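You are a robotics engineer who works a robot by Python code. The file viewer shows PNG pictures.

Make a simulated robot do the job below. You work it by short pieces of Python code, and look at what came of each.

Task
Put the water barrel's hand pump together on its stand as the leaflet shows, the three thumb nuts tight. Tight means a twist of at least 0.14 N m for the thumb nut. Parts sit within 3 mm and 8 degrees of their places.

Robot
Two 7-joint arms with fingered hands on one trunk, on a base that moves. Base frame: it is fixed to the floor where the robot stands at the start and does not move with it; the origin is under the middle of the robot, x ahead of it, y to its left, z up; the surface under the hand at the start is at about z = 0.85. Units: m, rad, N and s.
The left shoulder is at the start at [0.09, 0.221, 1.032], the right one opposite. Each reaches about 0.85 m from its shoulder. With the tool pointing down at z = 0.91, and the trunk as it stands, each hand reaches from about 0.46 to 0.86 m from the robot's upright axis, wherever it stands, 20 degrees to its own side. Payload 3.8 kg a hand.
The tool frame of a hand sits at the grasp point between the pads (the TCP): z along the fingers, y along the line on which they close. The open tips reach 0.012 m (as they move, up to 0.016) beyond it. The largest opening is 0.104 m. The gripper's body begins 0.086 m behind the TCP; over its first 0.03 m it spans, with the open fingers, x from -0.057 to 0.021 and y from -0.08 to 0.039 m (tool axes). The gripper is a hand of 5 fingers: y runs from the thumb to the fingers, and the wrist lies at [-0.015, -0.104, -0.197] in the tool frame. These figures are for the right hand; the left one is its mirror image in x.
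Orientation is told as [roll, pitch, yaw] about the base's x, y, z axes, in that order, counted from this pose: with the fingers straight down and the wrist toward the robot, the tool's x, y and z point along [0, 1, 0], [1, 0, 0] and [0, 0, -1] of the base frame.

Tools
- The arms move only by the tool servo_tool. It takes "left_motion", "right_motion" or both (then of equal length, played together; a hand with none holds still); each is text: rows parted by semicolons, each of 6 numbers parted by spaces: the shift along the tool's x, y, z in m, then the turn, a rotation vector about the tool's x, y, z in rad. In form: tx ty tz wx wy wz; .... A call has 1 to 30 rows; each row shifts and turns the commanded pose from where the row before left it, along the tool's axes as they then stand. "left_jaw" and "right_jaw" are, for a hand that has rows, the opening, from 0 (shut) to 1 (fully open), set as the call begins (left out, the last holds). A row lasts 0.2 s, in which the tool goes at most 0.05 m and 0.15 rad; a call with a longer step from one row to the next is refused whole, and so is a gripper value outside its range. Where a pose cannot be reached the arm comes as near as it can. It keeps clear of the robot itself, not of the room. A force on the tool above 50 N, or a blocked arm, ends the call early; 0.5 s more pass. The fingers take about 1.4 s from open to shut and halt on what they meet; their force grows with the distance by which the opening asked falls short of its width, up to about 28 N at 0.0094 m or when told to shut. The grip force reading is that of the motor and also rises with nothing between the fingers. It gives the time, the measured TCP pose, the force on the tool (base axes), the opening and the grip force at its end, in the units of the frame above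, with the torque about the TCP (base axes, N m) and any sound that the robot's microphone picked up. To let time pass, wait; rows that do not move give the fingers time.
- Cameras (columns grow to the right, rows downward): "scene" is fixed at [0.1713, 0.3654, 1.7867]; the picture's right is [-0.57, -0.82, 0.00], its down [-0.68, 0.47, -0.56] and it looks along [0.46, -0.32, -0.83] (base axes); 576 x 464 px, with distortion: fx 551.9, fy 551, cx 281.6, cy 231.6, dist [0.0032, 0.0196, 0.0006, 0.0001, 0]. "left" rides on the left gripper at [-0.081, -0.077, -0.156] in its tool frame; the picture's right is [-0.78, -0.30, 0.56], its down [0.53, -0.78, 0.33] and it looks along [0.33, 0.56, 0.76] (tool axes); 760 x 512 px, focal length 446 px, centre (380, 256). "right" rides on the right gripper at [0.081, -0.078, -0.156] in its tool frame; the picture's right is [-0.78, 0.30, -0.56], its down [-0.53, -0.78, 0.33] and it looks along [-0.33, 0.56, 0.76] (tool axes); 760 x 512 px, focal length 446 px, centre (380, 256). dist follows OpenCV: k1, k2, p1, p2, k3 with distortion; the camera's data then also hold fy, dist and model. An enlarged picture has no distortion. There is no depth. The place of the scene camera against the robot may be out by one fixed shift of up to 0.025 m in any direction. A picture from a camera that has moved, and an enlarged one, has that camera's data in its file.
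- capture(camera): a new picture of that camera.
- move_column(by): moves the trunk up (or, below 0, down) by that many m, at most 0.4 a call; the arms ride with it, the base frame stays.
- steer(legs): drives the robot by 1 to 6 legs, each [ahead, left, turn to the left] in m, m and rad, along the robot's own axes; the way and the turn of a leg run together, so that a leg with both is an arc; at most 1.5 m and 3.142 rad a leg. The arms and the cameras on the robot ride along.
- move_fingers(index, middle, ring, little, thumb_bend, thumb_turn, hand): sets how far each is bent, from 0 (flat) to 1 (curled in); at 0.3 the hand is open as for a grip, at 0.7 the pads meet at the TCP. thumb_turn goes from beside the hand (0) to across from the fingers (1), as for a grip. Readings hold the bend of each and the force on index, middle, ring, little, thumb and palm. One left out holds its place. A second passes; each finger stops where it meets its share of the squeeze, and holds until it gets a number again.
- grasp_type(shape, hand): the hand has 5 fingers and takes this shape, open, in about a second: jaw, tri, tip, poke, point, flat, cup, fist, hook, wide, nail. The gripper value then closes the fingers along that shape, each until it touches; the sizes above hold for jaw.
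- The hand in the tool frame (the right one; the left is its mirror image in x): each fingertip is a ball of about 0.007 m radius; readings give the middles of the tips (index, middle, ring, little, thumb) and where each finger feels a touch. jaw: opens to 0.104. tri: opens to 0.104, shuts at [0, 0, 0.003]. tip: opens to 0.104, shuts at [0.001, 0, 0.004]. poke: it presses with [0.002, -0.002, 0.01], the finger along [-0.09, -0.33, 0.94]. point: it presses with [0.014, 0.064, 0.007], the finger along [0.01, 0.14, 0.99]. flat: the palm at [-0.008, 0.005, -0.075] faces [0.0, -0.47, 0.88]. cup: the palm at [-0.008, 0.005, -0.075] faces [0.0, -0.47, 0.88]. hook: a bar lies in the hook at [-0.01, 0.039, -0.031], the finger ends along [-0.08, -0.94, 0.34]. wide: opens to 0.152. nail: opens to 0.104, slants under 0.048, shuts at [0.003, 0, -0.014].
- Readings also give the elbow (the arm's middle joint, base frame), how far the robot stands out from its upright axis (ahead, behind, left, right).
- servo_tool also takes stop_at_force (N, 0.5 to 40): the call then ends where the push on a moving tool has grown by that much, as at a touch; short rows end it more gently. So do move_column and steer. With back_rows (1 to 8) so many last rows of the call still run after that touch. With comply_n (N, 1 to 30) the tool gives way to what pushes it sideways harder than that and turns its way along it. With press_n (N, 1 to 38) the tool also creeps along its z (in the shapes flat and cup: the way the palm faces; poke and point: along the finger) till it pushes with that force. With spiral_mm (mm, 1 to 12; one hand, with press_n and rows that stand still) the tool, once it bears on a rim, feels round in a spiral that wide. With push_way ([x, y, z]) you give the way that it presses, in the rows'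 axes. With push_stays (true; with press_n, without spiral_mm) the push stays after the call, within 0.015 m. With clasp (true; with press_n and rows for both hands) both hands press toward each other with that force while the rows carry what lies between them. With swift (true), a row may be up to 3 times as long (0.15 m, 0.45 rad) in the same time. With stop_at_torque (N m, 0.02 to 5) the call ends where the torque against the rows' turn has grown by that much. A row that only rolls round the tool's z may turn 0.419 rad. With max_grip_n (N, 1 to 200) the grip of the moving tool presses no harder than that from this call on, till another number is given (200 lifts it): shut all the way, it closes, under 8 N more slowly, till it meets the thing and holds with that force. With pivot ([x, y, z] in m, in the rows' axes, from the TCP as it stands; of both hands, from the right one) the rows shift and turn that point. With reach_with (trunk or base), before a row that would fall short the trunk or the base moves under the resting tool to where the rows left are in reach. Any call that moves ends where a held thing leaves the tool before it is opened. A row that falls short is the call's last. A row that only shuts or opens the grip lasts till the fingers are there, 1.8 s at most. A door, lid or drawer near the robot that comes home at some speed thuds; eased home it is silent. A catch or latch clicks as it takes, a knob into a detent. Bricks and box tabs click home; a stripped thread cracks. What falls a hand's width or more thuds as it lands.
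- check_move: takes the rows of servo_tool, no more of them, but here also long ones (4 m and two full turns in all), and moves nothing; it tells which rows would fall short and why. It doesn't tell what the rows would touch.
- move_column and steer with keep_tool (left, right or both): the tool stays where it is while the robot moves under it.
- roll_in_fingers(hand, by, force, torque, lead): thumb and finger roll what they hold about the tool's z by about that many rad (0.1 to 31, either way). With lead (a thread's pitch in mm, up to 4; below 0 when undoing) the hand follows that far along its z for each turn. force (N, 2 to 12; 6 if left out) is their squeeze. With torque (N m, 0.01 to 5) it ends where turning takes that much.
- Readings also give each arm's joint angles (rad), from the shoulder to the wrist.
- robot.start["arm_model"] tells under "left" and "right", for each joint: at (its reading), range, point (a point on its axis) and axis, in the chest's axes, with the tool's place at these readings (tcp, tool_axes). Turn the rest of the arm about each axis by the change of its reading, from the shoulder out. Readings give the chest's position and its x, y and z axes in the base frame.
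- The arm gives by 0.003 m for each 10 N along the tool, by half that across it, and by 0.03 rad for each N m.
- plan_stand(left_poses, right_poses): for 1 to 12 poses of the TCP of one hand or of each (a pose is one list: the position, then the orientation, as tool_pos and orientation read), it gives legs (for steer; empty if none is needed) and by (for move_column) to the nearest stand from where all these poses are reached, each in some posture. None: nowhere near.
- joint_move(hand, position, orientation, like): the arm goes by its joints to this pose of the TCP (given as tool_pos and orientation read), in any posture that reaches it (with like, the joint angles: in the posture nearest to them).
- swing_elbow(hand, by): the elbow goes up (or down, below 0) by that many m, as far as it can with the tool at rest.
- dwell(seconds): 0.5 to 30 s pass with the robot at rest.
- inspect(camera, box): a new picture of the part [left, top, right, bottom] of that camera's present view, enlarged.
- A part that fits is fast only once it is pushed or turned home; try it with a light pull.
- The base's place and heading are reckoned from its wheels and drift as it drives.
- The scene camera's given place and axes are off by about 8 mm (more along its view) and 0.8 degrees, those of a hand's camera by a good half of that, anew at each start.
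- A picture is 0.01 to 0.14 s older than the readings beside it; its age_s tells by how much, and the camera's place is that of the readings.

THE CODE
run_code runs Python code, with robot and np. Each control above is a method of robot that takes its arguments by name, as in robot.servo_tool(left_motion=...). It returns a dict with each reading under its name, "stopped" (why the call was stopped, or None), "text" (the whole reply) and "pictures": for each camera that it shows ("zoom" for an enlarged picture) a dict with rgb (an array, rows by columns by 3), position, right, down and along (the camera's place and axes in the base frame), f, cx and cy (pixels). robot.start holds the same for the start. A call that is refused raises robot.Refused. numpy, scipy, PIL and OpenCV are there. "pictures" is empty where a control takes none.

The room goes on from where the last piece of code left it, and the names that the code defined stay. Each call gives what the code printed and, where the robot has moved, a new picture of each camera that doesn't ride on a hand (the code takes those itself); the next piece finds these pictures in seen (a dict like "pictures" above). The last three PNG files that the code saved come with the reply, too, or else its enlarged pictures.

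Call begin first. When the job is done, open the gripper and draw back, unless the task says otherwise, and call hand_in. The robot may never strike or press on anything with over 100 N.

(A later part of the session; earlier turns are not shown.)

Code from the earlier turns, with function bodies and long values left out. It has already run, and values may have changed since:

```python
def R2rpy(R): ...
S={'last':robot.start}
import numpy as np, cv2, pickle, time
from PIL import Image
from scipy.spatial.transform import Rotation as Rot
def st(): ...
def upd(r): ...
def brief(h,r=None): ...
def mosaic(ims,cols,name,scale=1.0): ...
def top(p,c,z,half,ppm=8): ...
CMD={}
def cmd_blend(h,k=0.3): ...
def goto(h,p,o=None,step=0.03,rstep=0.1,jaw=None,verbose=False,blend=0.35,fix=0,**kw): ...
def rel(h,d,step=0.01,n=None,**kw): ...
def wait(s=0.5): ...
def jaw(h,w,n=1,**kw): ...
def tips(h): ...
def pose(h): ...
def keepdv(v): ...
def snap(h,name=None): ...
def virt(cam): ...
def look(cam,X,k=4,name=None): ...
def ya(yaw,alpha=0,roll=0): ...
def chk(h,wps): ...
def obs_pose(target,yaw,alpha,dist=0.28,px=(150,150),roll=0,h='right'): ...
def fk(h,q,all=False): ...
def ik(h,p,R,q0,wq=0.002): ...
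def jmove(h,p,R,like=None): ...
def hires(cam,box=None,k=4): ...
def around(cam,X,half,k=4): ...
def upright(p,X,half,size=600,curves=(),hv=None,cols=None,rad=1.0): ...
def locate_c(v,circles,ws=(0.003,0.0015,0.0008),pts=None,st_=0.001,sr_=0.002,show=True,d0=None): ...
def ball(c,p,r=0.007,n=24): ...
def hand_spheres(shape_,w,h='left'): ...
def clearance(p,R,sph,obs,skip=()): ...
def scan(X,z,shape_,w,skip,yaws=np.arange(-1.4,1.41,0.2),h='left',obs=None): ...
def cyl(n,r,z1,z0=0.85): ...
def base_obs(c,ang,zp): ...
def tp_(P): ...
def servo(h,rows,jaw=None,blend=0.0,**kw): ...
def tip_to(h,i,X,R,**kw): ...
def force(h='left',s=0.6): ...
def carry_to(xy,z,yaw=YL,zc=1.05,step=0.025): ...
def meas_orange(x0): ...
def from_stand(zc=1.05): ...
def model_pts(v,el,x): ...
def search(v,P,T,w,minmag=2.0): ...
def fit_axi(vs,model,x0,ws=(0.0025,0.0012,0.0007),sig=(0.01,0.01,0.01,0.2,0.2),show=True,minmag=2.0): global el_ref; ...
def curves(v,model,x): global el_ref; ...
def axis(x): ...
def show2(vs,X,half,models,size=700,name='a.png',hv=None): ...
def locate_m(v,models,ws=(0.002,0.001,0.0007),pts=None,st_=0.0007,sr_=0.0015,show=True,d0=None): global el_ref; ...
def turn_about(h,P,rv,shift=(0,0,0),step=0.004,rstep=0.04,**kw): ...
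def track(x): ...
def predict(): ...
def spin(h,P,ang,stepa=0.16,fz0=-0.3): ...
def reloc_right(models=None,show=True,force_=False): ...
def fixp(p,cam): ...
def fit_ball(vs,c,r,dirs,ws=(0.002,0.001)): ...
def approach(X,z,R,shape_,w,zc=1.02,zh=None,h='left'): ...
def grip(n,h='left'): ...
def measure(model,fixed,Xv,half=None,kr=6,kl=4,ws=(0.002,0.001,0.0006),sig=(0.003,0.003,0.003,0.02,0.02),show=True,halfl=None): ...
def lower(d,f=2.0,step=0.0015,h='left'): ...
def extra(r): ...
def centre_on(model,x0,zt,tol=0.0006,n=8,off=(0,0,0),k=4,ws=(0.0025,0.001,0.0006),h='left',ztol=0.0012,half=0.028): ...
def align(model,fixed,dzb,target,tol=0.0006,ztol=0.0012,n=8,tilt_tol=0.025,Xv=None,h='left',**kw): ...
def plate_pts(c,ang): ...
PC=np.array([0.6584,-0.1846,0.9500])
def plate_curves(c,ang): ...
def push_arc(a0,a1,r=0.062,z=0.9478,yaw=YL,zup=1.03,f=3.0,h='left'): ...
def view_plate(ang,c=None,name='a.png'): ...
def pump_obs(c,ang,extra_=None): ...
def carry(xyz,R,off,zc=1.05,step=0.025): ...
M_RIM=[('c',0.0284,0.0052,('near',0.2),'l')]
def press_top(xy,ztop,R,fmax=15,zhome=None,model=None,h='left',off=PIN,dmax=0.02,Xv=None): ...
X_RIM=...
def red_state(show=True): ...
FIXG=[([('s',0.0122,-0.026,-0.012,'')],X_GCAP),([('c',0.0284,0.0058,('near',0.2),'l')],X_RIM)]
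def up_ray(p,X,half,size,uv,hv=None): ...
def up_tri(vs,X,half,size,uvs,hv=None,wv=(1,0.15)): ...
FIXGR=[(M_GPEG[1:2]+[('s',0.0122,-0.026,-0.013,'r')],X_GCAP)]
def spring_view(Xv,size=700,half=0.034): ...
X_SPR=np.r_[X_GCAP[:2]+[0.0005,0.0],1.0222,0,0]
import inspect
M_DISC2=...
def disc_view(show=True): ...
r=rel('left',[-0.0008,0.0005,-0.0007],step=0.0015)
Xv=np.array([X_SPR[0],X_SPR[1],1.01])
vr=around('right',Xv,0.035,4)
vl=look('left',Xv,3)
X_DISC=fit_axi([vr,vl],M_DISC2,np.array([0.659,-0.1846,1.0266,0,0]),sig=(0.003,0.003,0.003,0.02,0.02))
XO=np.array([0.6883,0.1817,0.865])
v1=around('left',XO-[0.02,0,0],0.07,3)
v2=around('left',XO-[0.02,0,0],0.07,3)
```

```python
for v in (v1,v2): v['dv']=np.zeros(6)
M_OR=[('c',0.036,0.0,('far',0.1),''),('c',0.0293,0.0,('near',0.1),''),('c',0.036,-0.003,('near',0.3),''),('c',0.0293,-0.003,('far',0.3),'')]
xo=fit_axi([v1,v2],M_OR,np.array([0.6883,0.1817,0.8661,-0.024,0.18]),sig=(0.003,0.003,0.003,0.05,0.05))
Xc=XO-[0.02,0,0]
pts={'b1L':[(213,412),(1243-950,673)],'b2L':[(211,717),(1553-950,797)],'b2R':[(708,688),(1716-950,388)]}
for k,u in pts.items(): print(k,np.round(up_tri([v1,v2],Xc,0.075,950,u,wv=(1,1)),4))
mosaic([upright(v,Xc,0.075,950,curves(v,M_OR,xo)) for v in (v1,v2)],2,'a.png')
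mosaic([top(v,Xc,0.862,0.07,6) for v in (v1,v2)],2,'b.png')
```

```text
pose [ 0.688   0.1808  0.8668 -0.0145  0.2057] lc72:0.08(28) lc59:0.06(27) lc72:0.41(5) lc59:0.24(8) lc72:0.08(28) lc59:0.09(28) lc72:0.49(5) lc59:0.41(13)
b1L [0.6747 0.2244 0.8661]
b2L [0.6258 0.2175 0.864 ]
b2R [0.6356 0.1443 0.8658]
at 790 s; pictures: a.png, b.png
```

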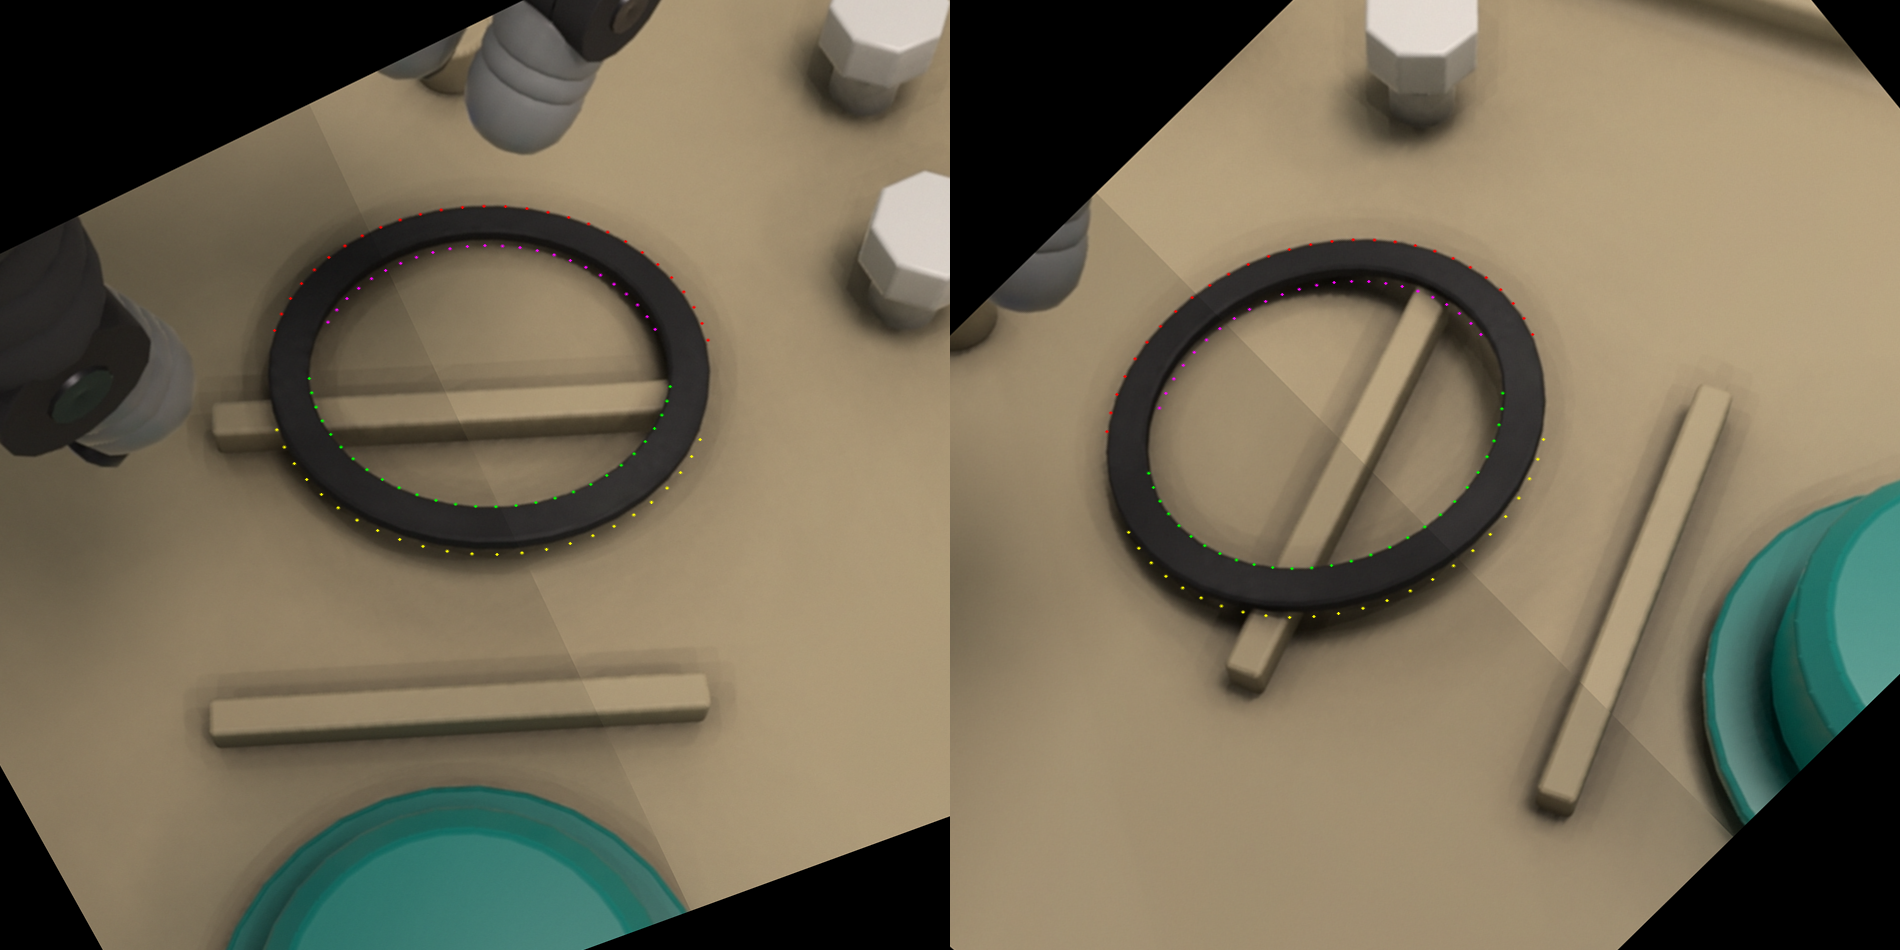

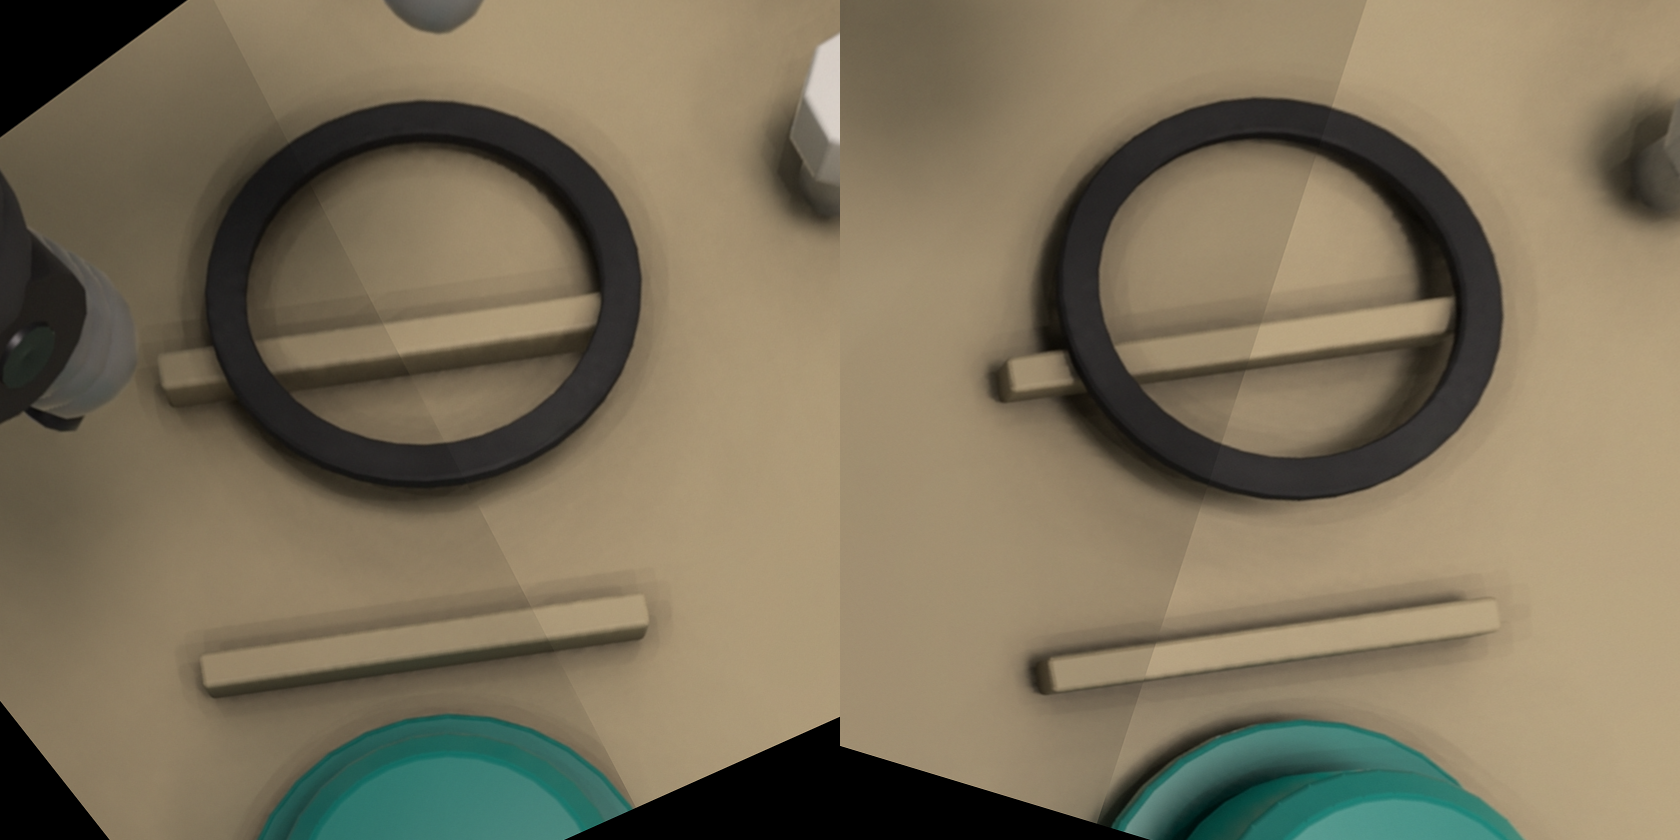

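```python
goto('left',[0.688,0.20,0.97],ya(-1.3));wait()
for w in (0.084,0.078,0.068):
    jaw('left',w);wait();print(w,st()['left_width'],np.round(np.array(st()['left_fingertips'])*1000,1).tolist())
print([k for k in st() if k.startswith('left')])
for k in st():
    if k.startswith('left') and ('bend' in k or 'finger' in k): print(k,st()[k])
r=upd(robot.move_fingers(hand='left',ring=0.3,little=0.3));extra(r);wait()
print(st()['left_width'],st()['left_shape'],np.round(np.array(st()['left_fingertips'])*1000,1).tolist())
snap('left','a.png');
```

```text
0.084 0.0837 [[-8.3, 49.2, 4.4], [9.7, 48.6, 4.4], [24.7, -7.0, -55.0], [36.8, -8.9, -62.0], [0.2, -49.3, 2.8]]
0.078 0.079 [[-9.1, 46.1, 4.3], [9.2, 45.6, 3.7], [25.2, -7.1, -54.4], [36.4, -8.2, -61.6], [-0.1, -46.5, 2.7]]
0.068 0.0686 [[-9.4, 41.4, 4.0], [9.1, 41.3, 4.4], [24.9, -7.5, -54.8], [36.0, -8.3, -62.3], [0.4, -41.8, 3.5]]
['left_tool_pos', 'left_orientation', 'left_force', 'left_torque', 'left_width', 'left_finger_force', 'left_shape', 'left_bend', 'left_finger forces', 'left_fingertips', 'left_joint angles', 'left_elbow', "left joints allow a turn about the tool's z of", 'left_mean force', 'left_touch']
left_finger_force 0.0
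left_bend [0.44, 0.44, 0.95, 0.96, 0.44, 0.99]
left_finger forces [0.1, 0.0, 0.0, 0.0, 0.0, 0.0]
left_fingertips [[-0.0094, 0.0414, 0.004], [0.0091, 0.0413, 0.0044], [0.0249, -0.0075, -0.0548], [0.036, -0.0083, -0.0623], [0.0004, -0.0418, 0.0035]]
0.0686 fingers [[-9.4, 41.4, 4.0], [9.1, 41.3, 4.4], [26.1, -7.7, -47.2], [36.6, -8.0, -55.5], [0.4, -41.8, 3.5]]
at 798 s; pictures: scene, a.png
```

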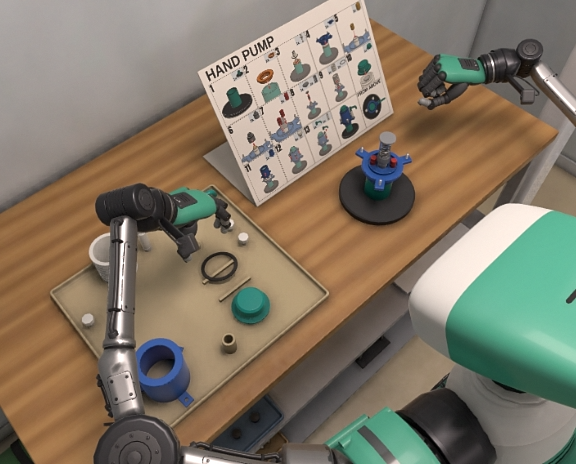

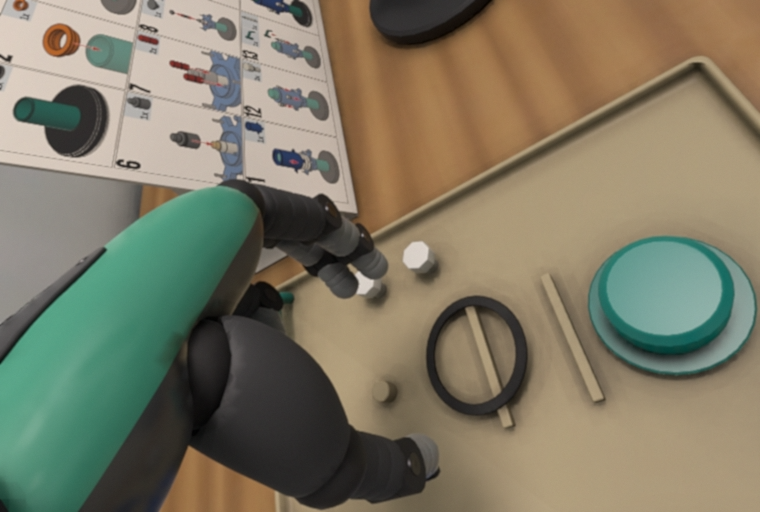

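```python
print(r['text'][:600])
for i in range(3):
    wait(1.0);print(st()['left_bend'],np.round(np.array(st()['left_fingertips'])*1000,1).tolist())
r=upd(robot.move_fingers(hand='left',ring=0.3,little=0.3));extra(r);wait()
print(st()['left_bend'],np.round(np.array(st()['left_fingertips'])*1000,1).tolist())
```

```text
time_s: 797.9
left_tool_pos: [0.6888, 0.1977, 0.9704]
left_orientation: [-0.003, 0.001, -1.301]
left_force: [0.4, 0.6, 0.6]
left_mean force: [0.09, -0.21, -0.03]
left_torque: [0.02, 0.0, 0.01]
left_width: 0.0686
left_finger_force: 0.0
left_shape: fingers
left_bend: [0.44, 0.44, 0.92, 0.94, 0.43, 0.99]
left_finger forces: [0.0, 0.0, 0.0, 0.1, 0.0, 0.0]
left_fingertips: [[-0.0094, 0.0414, 0.004], [0.0091, 0.0413, 0.0044], [0.0262, -0.0082, -0.0504], [0.037, -0.0082, -0.058], [0.0004, -0.0418, 0.0035]]
left_joint angles: [2.094, 0.944, -1.529, 1.468, 2.131, -1.347, -0.754]
left_elbow: [0.3878, 0.
[0.44, 0.44, 0.87, 0.89, 0.43, 0.99] [[-9.4, 41.4, 4.0], [9.1, 41.3, 4.4], [25.6, -4.6, -42.0], [37.0, -7.4, -50.6], [0.4, -41.8, 3.5]]
[0.44, 0.44, 0.84, 0.86, 0.43, 0.99] [[-9.4, 41.4, 4.0], [9.1, 41.3, 4.4], [26.0, -2.3, -35.7], [37.5, -5.7, -45.8], [0.4, -41.8, 3.5]]
[0.44, 0.44, 0.81, 0.83, 0.43, 0.99] [[-9.4, 41.4, 4.0], [9.1, 41.3, 4.4], [26.5, 0.0, -30.3], [36.6, -3.3, -40.9], [0.4, -41.8, 3.5]]
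[0.44, 0.44, 0.75, 0.78, 0.43, 0.99] [[-9.4, 41.4, 4.0], [9.1, 41.3, 4.4], [27.3, 8.0, -20.2], [41.7, 1.9, -33.9], [0.4, -41.8, 3.5]]
at 803 s; pictures: scene
```

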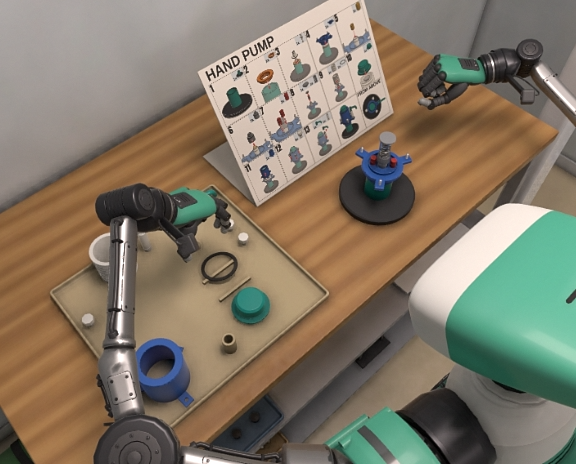

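```python
def fingers(h='left',n=12,**kw):
    r=upd(robot.move_fingers(hand=h,**kw));extra(r)
    last=np.array(r[h+'_bend'])
    for i in range(n):
        r=wait(0.5);b=np.array(r[h+'_bend'])
        if np.abs(b-last).max()<0.011 and i>0: break
        last=b
    print(r[h+'_bend'],'w',r[h+'_width'],'ff',r[h+'_finger forces'],np.round(np.array(r[h+'_fingertips'])*1000,1).tolist());return r
servo('left',[np.zeros(6)],max_grip_n=200)
fingers(ring=0.0,little=0.0)
fingers(index=0.39,middle=0.39,thumb_bend=0.39)
snap('left','a.png');
```

```text
[0.44, 0.44, 0.0, 0.0, 0.39, 0.98] w 0.069 ff [0.0, 0.0, 0.0, 0.0, 0.1, 0.0] [[-9.4, 41.4, 4.0], [9.1, 41.3, 4.4], [32.3, 96.8, -23.9], [53.0, 75.6, -36.1], [0.4, -41.8, 3.5]]
[0.39, 0.39, 0.0, 0.0, 0.33, 0.99] w 0.0817 ff [0.1, 0.1, 0.0, 0.0, 0.0, 0.0] [[-6.3, 47.0, 3.8], [10.8, 47.0, 3.9], [32.3, 96.8, -23.9], [53.0, 75.6, -36.1], [1.4, -48.5, 3.0]]
at 810 s; pictures: scene, a.png
```

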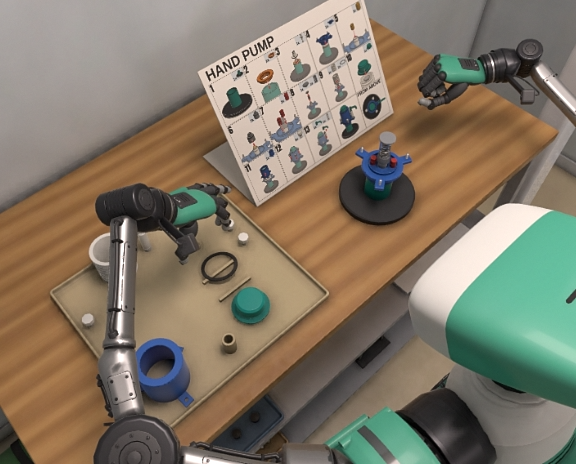

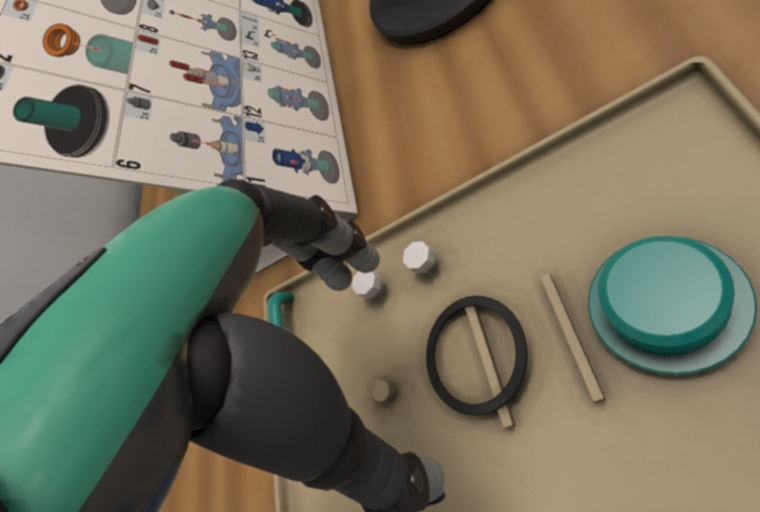

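```python
a=axis(xo);zt_=-a;yt_=np.array([-0.03,-1.,0]);yt_-=zt_*(yt_@zt_);yt_/=np.linalg.norm(yt_);RG=np.c_[np.cross(yt_,zt_),yt_,zt_]
OFFO=np.array([0.002,-0.0003,0.0036]);pg=xo[:3]-RG@OFFO
print(R2rpy(RG),pg,chk('left',[(pg+[0,0,0.08],RG),(pg,RG)]))
M_OR=[('c',0.036,0.0,('far',0.1),''),('c',0.0293,0.0,('near',0.1),''),('c',0.036,-0.0016,('near',0.3),''),('c',0.0293,-0.0016,('far',0.3),'')]
goto('left',pg+[0,0,0.08],RG);wait();cmd_blend('left',0.4)
goto('left',pg+[0,0,0.03],step=0.012);wait();cmd_blend('left',0.4)
goto('left',pg+[0,0,0.014],step=0.004,stop_at_force=2,verbose=True)
x=centre_on(M_OR,xo,xo[2]+0.013,off=OFFO,k=2,half=0.065,tol=0.0008)
print(tips('left'))
```

```text
[-0.2052 -0.0201 -1.5966] [0.6868 0.1806 0.8707] every row is in reach
left pos [0.6882 0.1786 0.8838] rpy [-0.203 -0.019 -1.6  ] F [0.0, -0.7, 0.6] T [0.02, 0.02, 0.04] w 0.0817 grip 0.0 ff [0.1, 0.0, 0.0, 0.0, 0.0, 0.1] stop=None
pose [ 0.6897  0.182   0.8663 -0.0142  0.2059] lc72:0.12(19) lc59:0.11(23) lc72:0.11(15) lc59:0.15(14)
[ 1.7  1.3 -0.1] [-0.4 -2.2 -0.9] [-0.9 -0.9  0.2] [ 0.5 -1.5  0.7] [-1.6  0.2 -1. ] [1.1 0.7 0.1] [1.1 0.7 0. ] [-0.8  0.1  0.6] 
[[0.6805 0.135  0.8815]
 [0.6972 0.1344 0.878 ]
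 [0.7225 0.0844 0.9019]
 [0.7458 0.1051 0.9093]
 [0.6908 0.2302 0.879 ]]
at 822 s; pictures: scene, a.png
```

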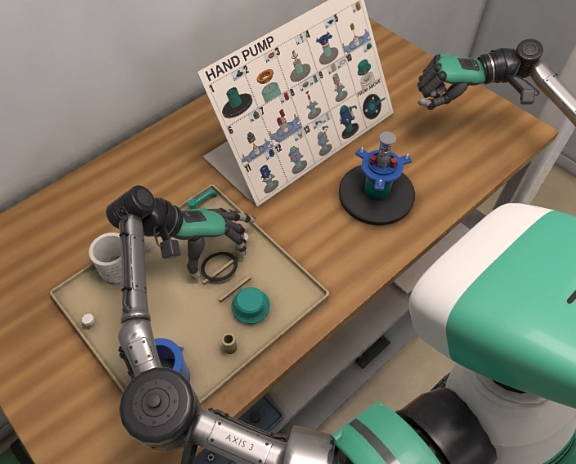

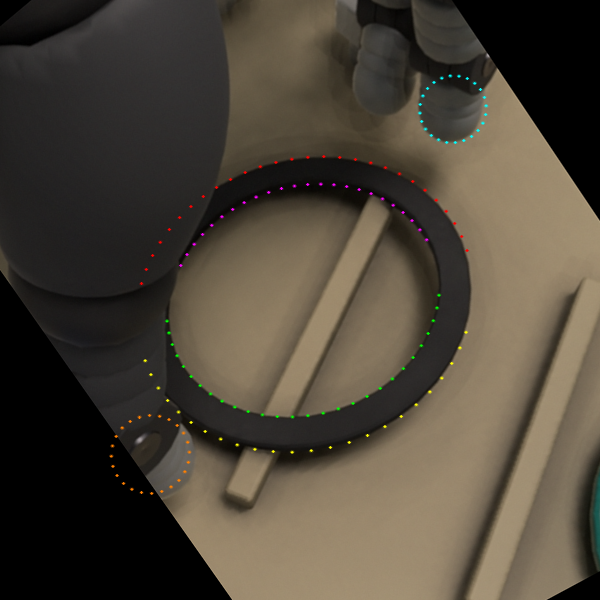

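```python
lower(0.011,f=1.5,step=0.002)
x=centre_on(M_OR,xo,xo[2]-0.0003,off=OFFO,k=2,half=0.065,tol=0.001,n=4,ztol=0.0007)
T=tips('left');print(T[[0,1,4]],'height over ring top mm',np.round((T[[0,1,4]]-x[:3])@axis(x)*1000,1),force(),st()['left_finger forces'])
```

```text
lowered 11.3 mm free F [ 0.26 -0.32 -0.27] w 0.0817 [0.0, 0.0, 0.0, 0.0, 0.1, 0.0]
pose [ 0.6885  0.1829  0.8663 -0.0141  0.2058] lc72:0.16(19) lc59:0.11(25) lc72:0.06(14) lc59:0.20(13)
[-1.   2.8 -1.4] [ 0.5 -2.2  0.1] [-1.  -0.1 -0.1] 
[[0.6798 0.1351 0.869 ]
 [0.6965 0.1346 0.8655]
 [0.69   0.2304 0.8663]] height over ring top mm [0.2 0.1 0.9] [-0.01  0.33 -0.07] [0.1, 0.0, 0.1, 0.1, 0.0, 0.1]
at 828 s; pictures: scene, a.png
```

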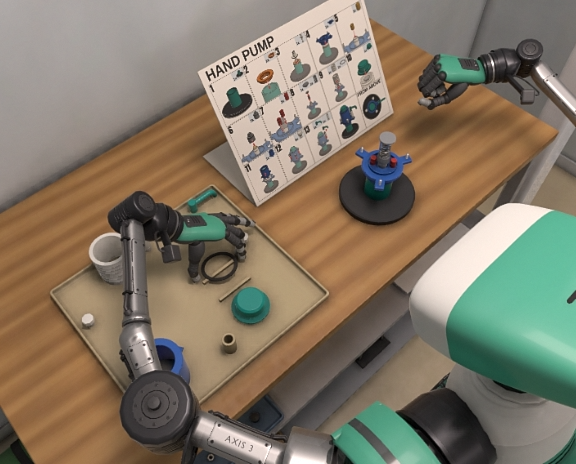

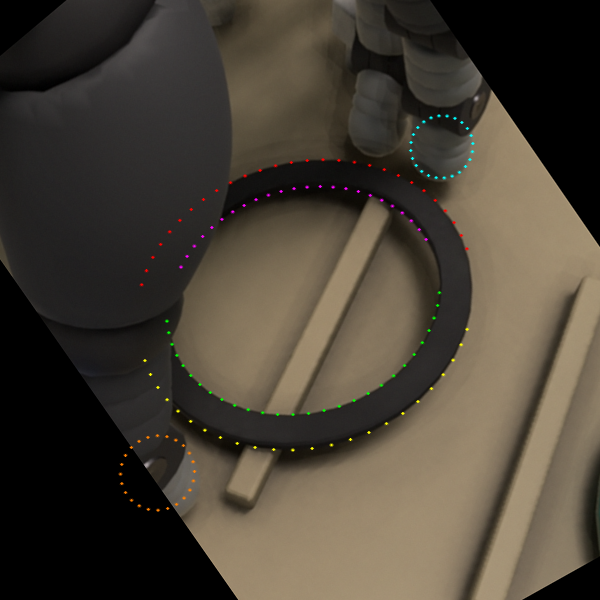

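```python
servo('left',[np.zeros(6)],max_grip_n=4)
fingers(index=0.50,middle=0.50,thumb_bend=0.50,n=3);wait(1.0)
print(brief('left'),st()['left_bend'],np.round(np.array(st()['left_fingertips'])*1000,1).tolist(),force())
v=look('left',xo[:3],2);x=fit_axi([v],M_OR,x,sig=(0.002,0.002,0.001,0.03,0.03))
Image.fromarray(upright(v,xo[:3],0.06,800,curves(v,M_OR,x))).save('a.png')
```

```text
[0.49, 0.5, 0.0, 0.0, 0.37, 0.98] w 0.0686 ff [1.2, 1.0, 0.0, 0.0, 0.8, 0.1] [[-6.1, 33.6, 3.4], [12.3, 33.2, 4.2], [32.3, 96.8, -23.9], [53.0, 75.6, -36.1], [-0.3, -48.0, 2.2]]
left pos [0.6904 0.1806 0.8705] rpy [-0.204 -0.021 -1.6  ] F [0.2, -0.3, 1.7] T [-0.02, 0.03, -0.02] w 0.0674 grip 2.3 ff [1.0, 1.6, 0.0, 0.0, 2.0, 0.0] stop=None [0.48, 0.49, 0.0, 0.0, 0.38, 0.98] [[-7.2, 34.9, 4.0], [11.2, 32.3, 4.3], [32.3, 96.8, -23.9], [53.0, 75.6, -36.1], [-0.9, -47.6, 4.2]] [-0.42 -0.64  1.15]
pose [ 0.6882  0.1814  0.8666 -0.0369  0.2002] lc72:0.12(8) lc59:0.09(5) lc72:0.22(6) lc59:0.09(7)
at 833 s; pictures: scene, a.png
```

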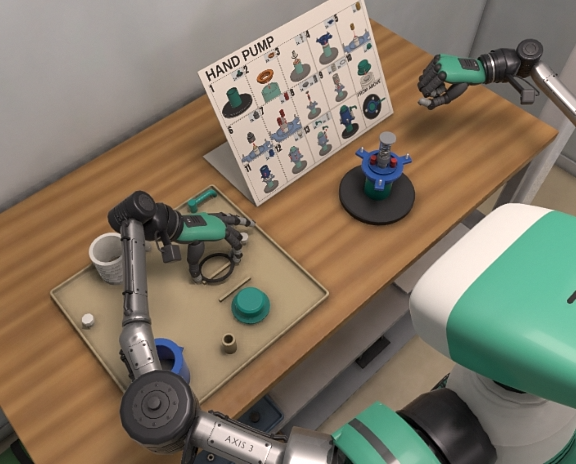

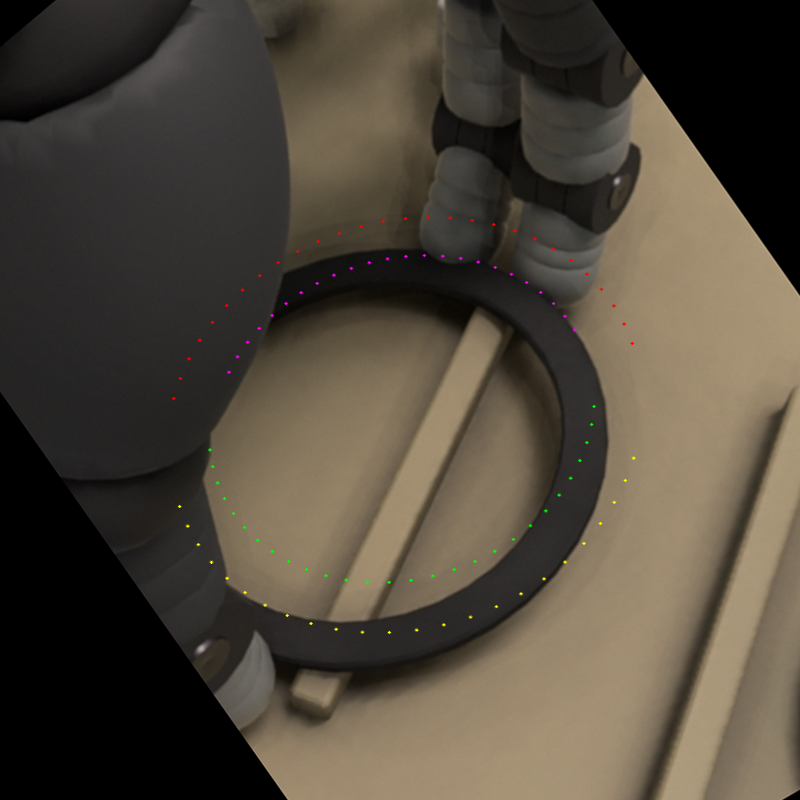

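```python
p,R=pose('left');x=np.r_[p+R@[0.001,-0.007,0.0036],xo[3:]]
x=fit_axi([v],M_OR,x,ws=(0.003,0.0015,0.0008),sig=(0.003,0.003,0.001,0.03,0.03));track(x);print(S['held'])
r=rel('left',[0,0,0.008],step=0.002);wait();print(brief('left'))
x=predict();v2=look('left',x[:3],2);x=fit_axi([v2],M_OR,x,ws=(0.003,0.0015,0.0008),sig=(0.003,0.003,0.001,0.03,0.03));track(x);print(S['held'])
Image.fromarray(upright(v2,x[:3],0.06,800,curves(v2,M_OR,x))).save('a.png')
```

```text
pose [ 0.6896  0.1888  0.866  -0.0246  0.2016] lc72:0.07(15) lc59:0.04(21) lc72:0.04(15) lc59:0.06(11)
(array([ 0.0015, -0.0064,  0.0042]), array([-0.0031, -0.0093, -1.    ]))
left pos [0.6884 0.1788 0.8795] rpy [-0.204 -0.021 -1.6  ] F [0.1, 0.1, -0.6] T [-0.01, 0.03, 0.0] w 0.0663 grip 1.4 ff [0.2, 1.4, 0.1, 0.0, 1.4, 0.0] stop=None
pose [ 0.6895  0.1868  0.8744 -0.0504  0.2296] lc72:0.06(17) lc59:0.03(21) lc72:0.07(14) lc59:0.05(17)
(array([ 0.0035, -0.0062,  0.0044]), array([ 0.0242, -0.0356, -0.9991]))
at 834 s; pictures: scene, a.png
```

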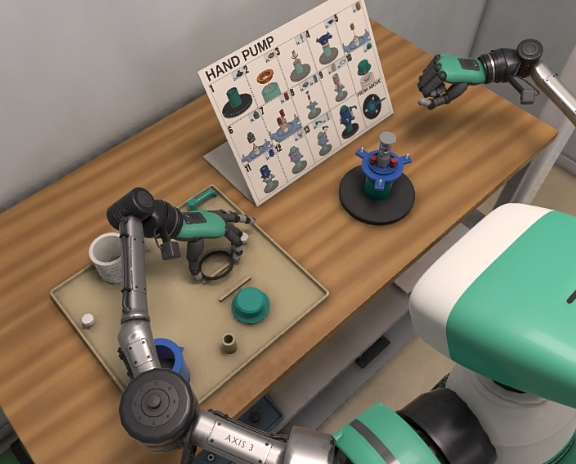

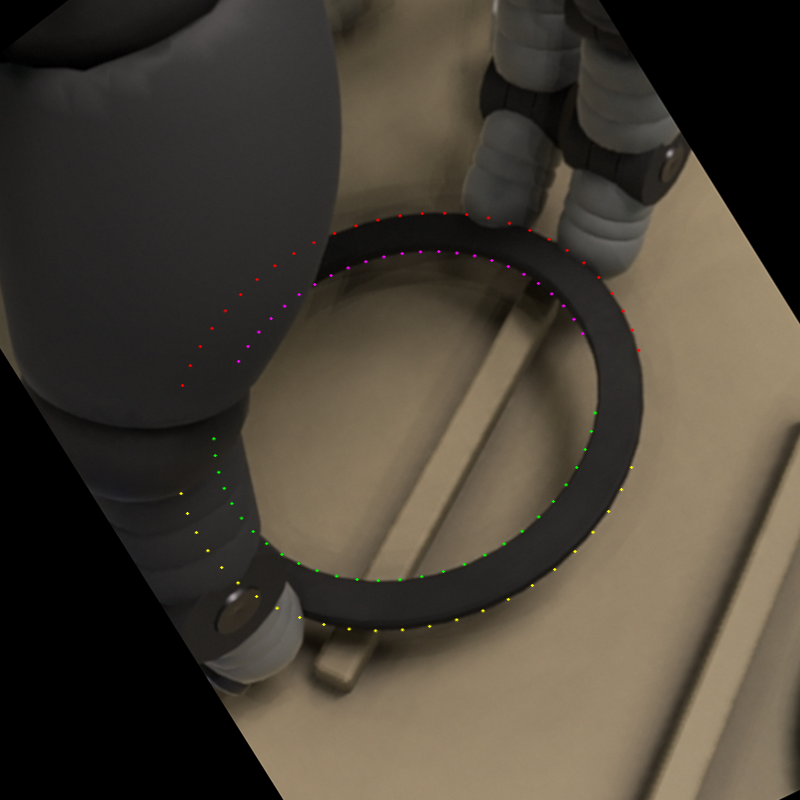

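```python
print(st()['left_bend'],st()['left_finger forces'])
fingers(index=0.53,middle=0.53,thumb_bend=0.45,n=3);wait(1.0);print(brief('left'),st()['left_bend'],np.round(np.array(st()['left_fingertips'])*1000,1).tolist())
def ring_look(show=True):
    x=predict();v2=look('left',x[:3],2);x=fit_axi([v2],M_OR,x,ws=(0.003,0.0015,0.0008),sig=(0.003,0.003,0.001,0.03,0.03),show=show);track(x);print('held',np.round(S['held'][0]*1000,1),np.round(S['held'][1],3),st()['left_finger forces'])
    Image.fromarray(upright(v2,x[:3],0.06,800,curves(v2,M_OR,x))).save('a.png');return x
ring_look();wait(2.0);ring_look();
```

```text
[0.49, 0.5, 0.0, 0.0, 0.38, 0.97] [0.2, 1.4, 0.1, 0.0, 1.4, 0.0]
[0.51, 0.5, 0.0, 0.0, 0.42, 0.97] w 0.0663 ff [0.6, 0.9, 0.0, 0.1, 1.1, 0.1] [[-6.5, 32.4, 3.7], [10.3, 32.5, 4.2], [32.3, 96.8, -23.9], [53.0, 75.6, -36.1], [-2.1, -48.7, 2.9]]
left pos [0.6884 0.1788 0.8795] rpy [-0.204 -0.021 -1.6  ] F [0.2, 0.0, 0.3] T [-0.03, 0.0, 0.0] w 0.0663 grip 1.2 ff [0.6, 0.9, 0.1, 0.1, 1.1, 0.0] stop=None [0.51, 0.5, 0.0, 0.0, 0.42, 0.97] [[-6.5, 32.4, 3.7], [10.3, 32.5, 4.2], [32.3, 96.8, -23.9], [53.0, 75.6, -36.1], [-2.1, -48.7, 2.9]]
pose [ 0.6887  0.1884  0.8737 -0.0429  0.2484] lc72:0.11(17) lc59:0.03(23) lc72:0.06(16) lc59:0.06(17)
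held [ 2.8 -7.8  5.1] [ 0.043 -0.029 -0.999] [0.6, 0.9, 0.1, 0.1, 1.1, 0.0]
pose [ 0.6888  0.1884  0.8736 -0.045   0.248 ] lc72:0.09(16) lc59:0.04(23) lc72:0.05(17) lc59:0.04(17)
held [ 2.9 -7.8  5.3] [ 0.043 -0.031 -0.999] [0.5, 0.9, 0.1, 0.1, 1.1, 0.1]
at 839 s; pictures: scene, a.png
```

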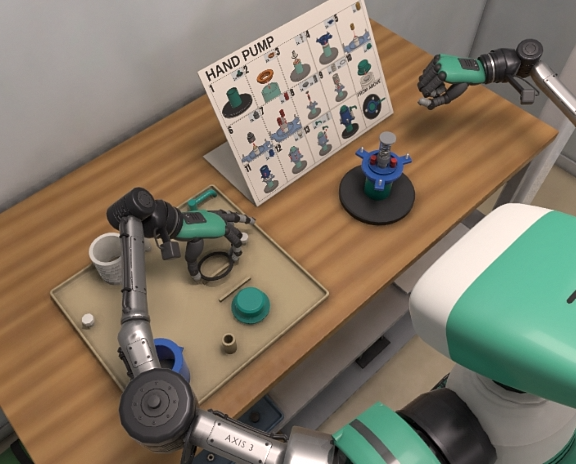

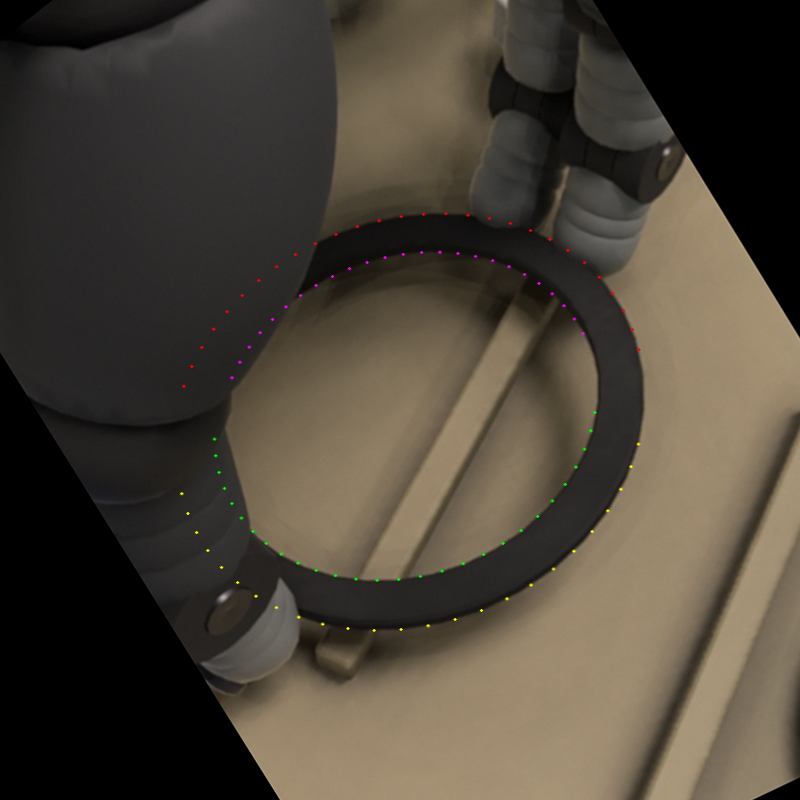

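```python
rel('left',[0,0,0.03],step=0.005)
def level_R(yaw):
    """hand orientation that holds the tracked part upright"""
    Rn=ya(yaw);a=Rn@S['held'][1];return Rot.from_rotvec(np.cross(a,[0,0,1.])).as_matrix()@Rn
p=CMD['left'][0];goto('left',[0.68,0.18,0.96],level_R(-1.3),step=0.01,rstep=0.05);wait();ring_look(False)
goto('left',[0.66,0.1,1.08],level_R(-0.33),step=0.015,rstep=0.06);wait();ring_look(False)
RL=level_R(-0.33);q=np.array([PC[0],PC[1],1.075])-RL@S['held'][0]
goto('left',q,RL,step=0.02);wait();cmd_blend('left',0.4)
q=np.array([PC[0],PC[1],1.042])-RL@S['held'][0]
goto('left',q,step=0.008,verbose=True);wait()
Xv=np.array([PC[0],PC[1],1.035]);reloc_right();vr=around('right',Xv,0.05,3);vl=look('left',Xv,2)
x=fit_axi([vr,vl],M_OR,predict(),ws=(0.003,0.0015,0.0008),sig=(0.003,0.003,0.003,0.03,0.03));track(x)
show2([vr,vl],Xv,0.06,[(M_OR,x)],900)
```

```text
held [ 2.6 -8.7  4.7] [ 0.041 -0.032 -0.999] [0.5, 0.8, 0.0, 0.1, 1.1, 0.1]
held [ 1.6 -9.9  4.4] [ 0.044 -0.032 -0.998] [0.5, 0.8, 0.1, 0.1, 1.1, 0.0]
left pos [ 0.6671 -0.1916  1.0463] rpy [ 0.046  0.033 -0.329] F [-0.2, 0.4, 0.2] T [0.0, 0.03, 0.01] w 0.0662 grip 0.7 ff [0.5, 0.8, 0.0, 0.0, 0.9, 0.0] stop=None
pose [ 0.657  -0.184   1.0435 -0.0231  0.0149] rc72:0.12(18) rc59:0.10(19) rc72:0.11(15) rc59:0.32(18) lc72:0.17(13) lc59:0.15(24) lc72:0.15(21) lc59:0.09(16)
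at 854 s; pictures: scene, a.png
```

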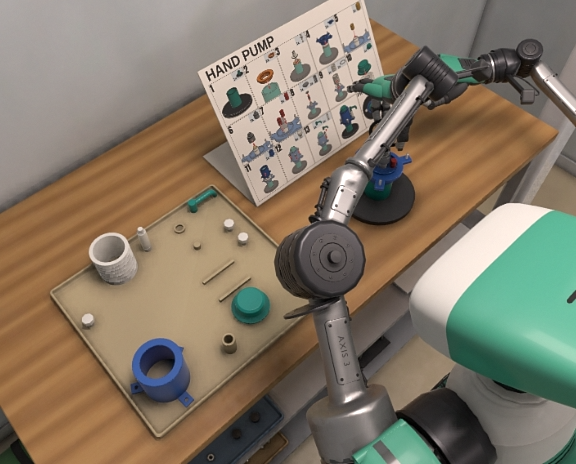

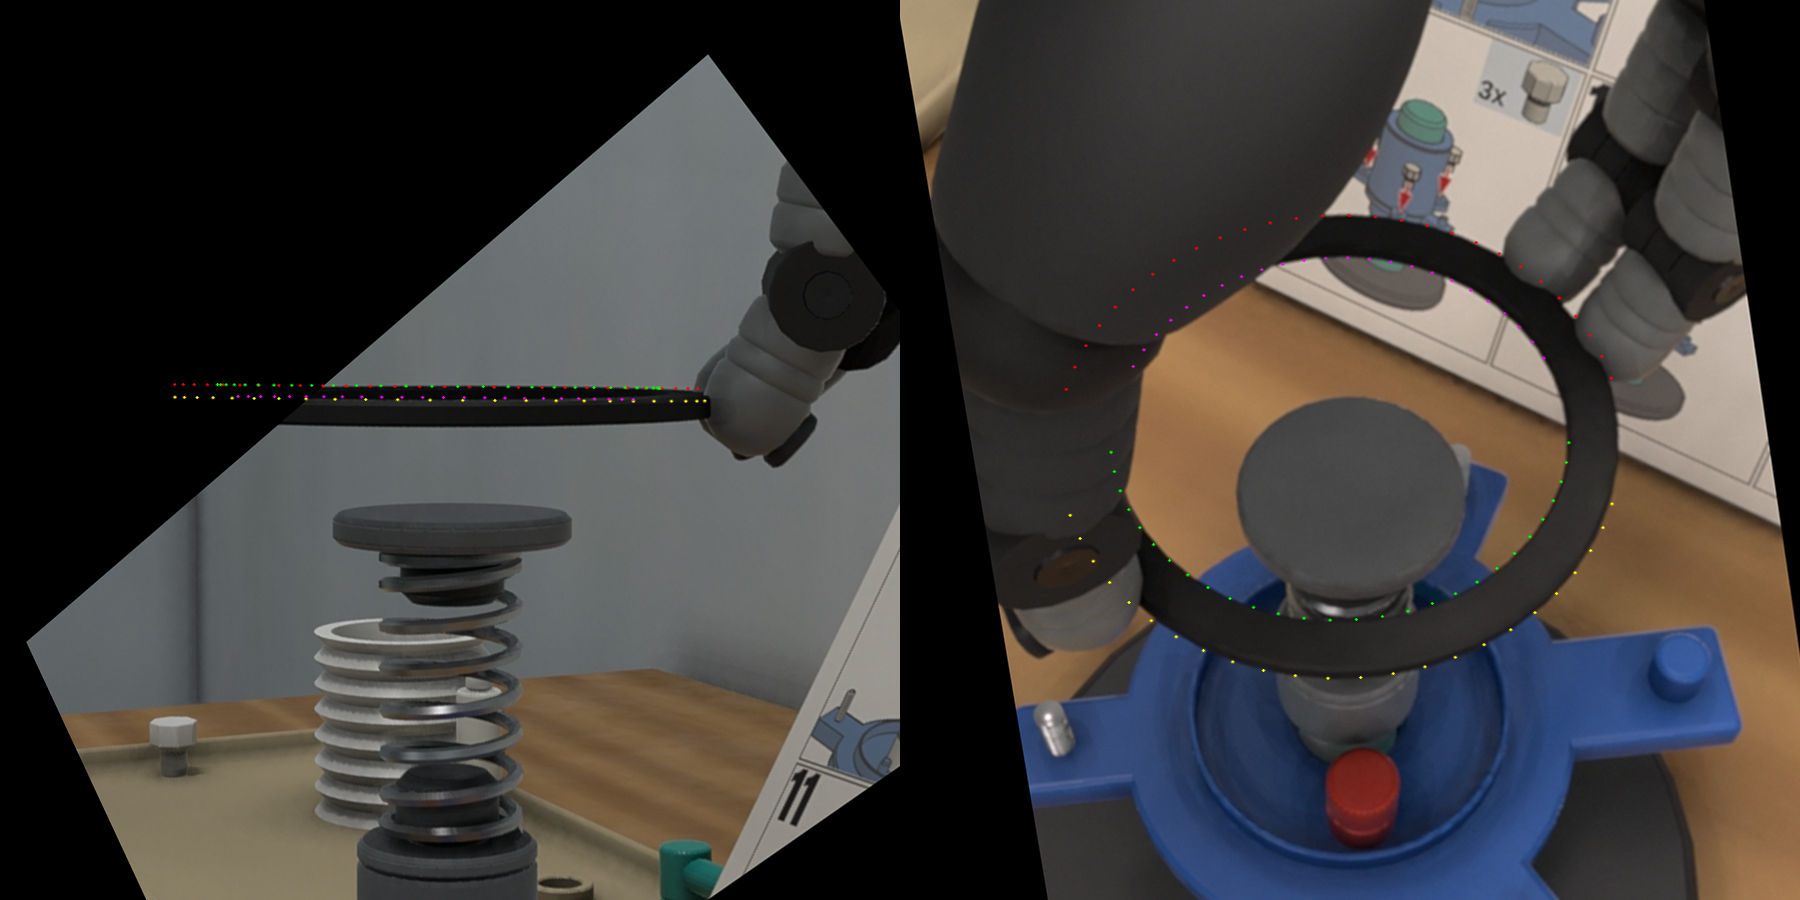

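```python
M_OR=[('c',0.036,0.0,('far',0.1),''),('c',0.0293,0.0,('near',0.1),''),('c',0.036,-0.0024,('near',0.3),''),('c',0.0293,-0.0024,('far',0.3),'')]
x=fit_axi([vr,vl],M_OR,np.r_[x[:2],1.0422,0,0.01],ws=(0.0015,0.0008),sig=(0.003,0.003,0.003,0.03,0.03));track(x)
e=np.r_[PC[:2],0.975]-x[:3]
r=rel('left',e,step=0.005,stop_at_force=2);wait();print(brief('left'))
Xv=np.array([PC[0],PC[1],0.965]);reloc_right();vr=around('right',Xv,0.05,3);vl=look('left',Xv,2)
locate_m(vl,FIXG[:1]+[(M_RIM,X_RIM)],show=True)
x=fit_axi([vr,vl],M_OR,predict(),ws=(0.003,0.0015,0.0008),sig=(0.003,0.003,0.003,0.03,0.03));track(x)
show2([vr,vl],Xv,0.06,[(M_OR,x),(M_RIM,X_RIM)],900)
v3=around('right',[PC[0],PC[1],1.03],0.03,3);Image.fromarray(upright(v3,[PC[0],PC[1],1.03],0.05,700)).save('b.png');print(M_RIM,X_RIM)
```

```text
pose [ 0.6577 -0.1835  1.0428  0.0152  0.0118] rc72:0.25(15) rc59:0.33(17) rc72:0.17(16) rc59:0.14(15) lc72:0.40(11) lc59:0.25(25) lc72:0.12(22) lc59:0.25(16)
left pos [ 0.668  -0.1916  0.9794] rpy [ 0.046  0.033 -0.329] F [0.4, 0.5, 0.5] T [0.01, 0.0, 0.0] w 0.0662 grip 0.8 ff [0.4, 0.8, 0.0, 0.1, 0.9, 0.1] stop=None
left dv [-0.   0.3  0.2 -0.3 -0.   0. ] res 0.13(28) 0.13(18)
pose [ 0.6593 -0.1854  0.9757  0.0005 -0.0019] rc72:0.07(24) rc59:0.07(20) rc72:0.12(24) rc59:0.06(19) lc72:0.18(10) lc59:0.22(25) lc72:0.22(20) lc59:0.11(13)
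[('c', 0.0284, 0.0052, ('near', 0.2), 'l')] [ 0.6585 -0.1848  0.95    0.0006 -0.0017]
at 858 s; pictures: scene, a.png, b.png
```

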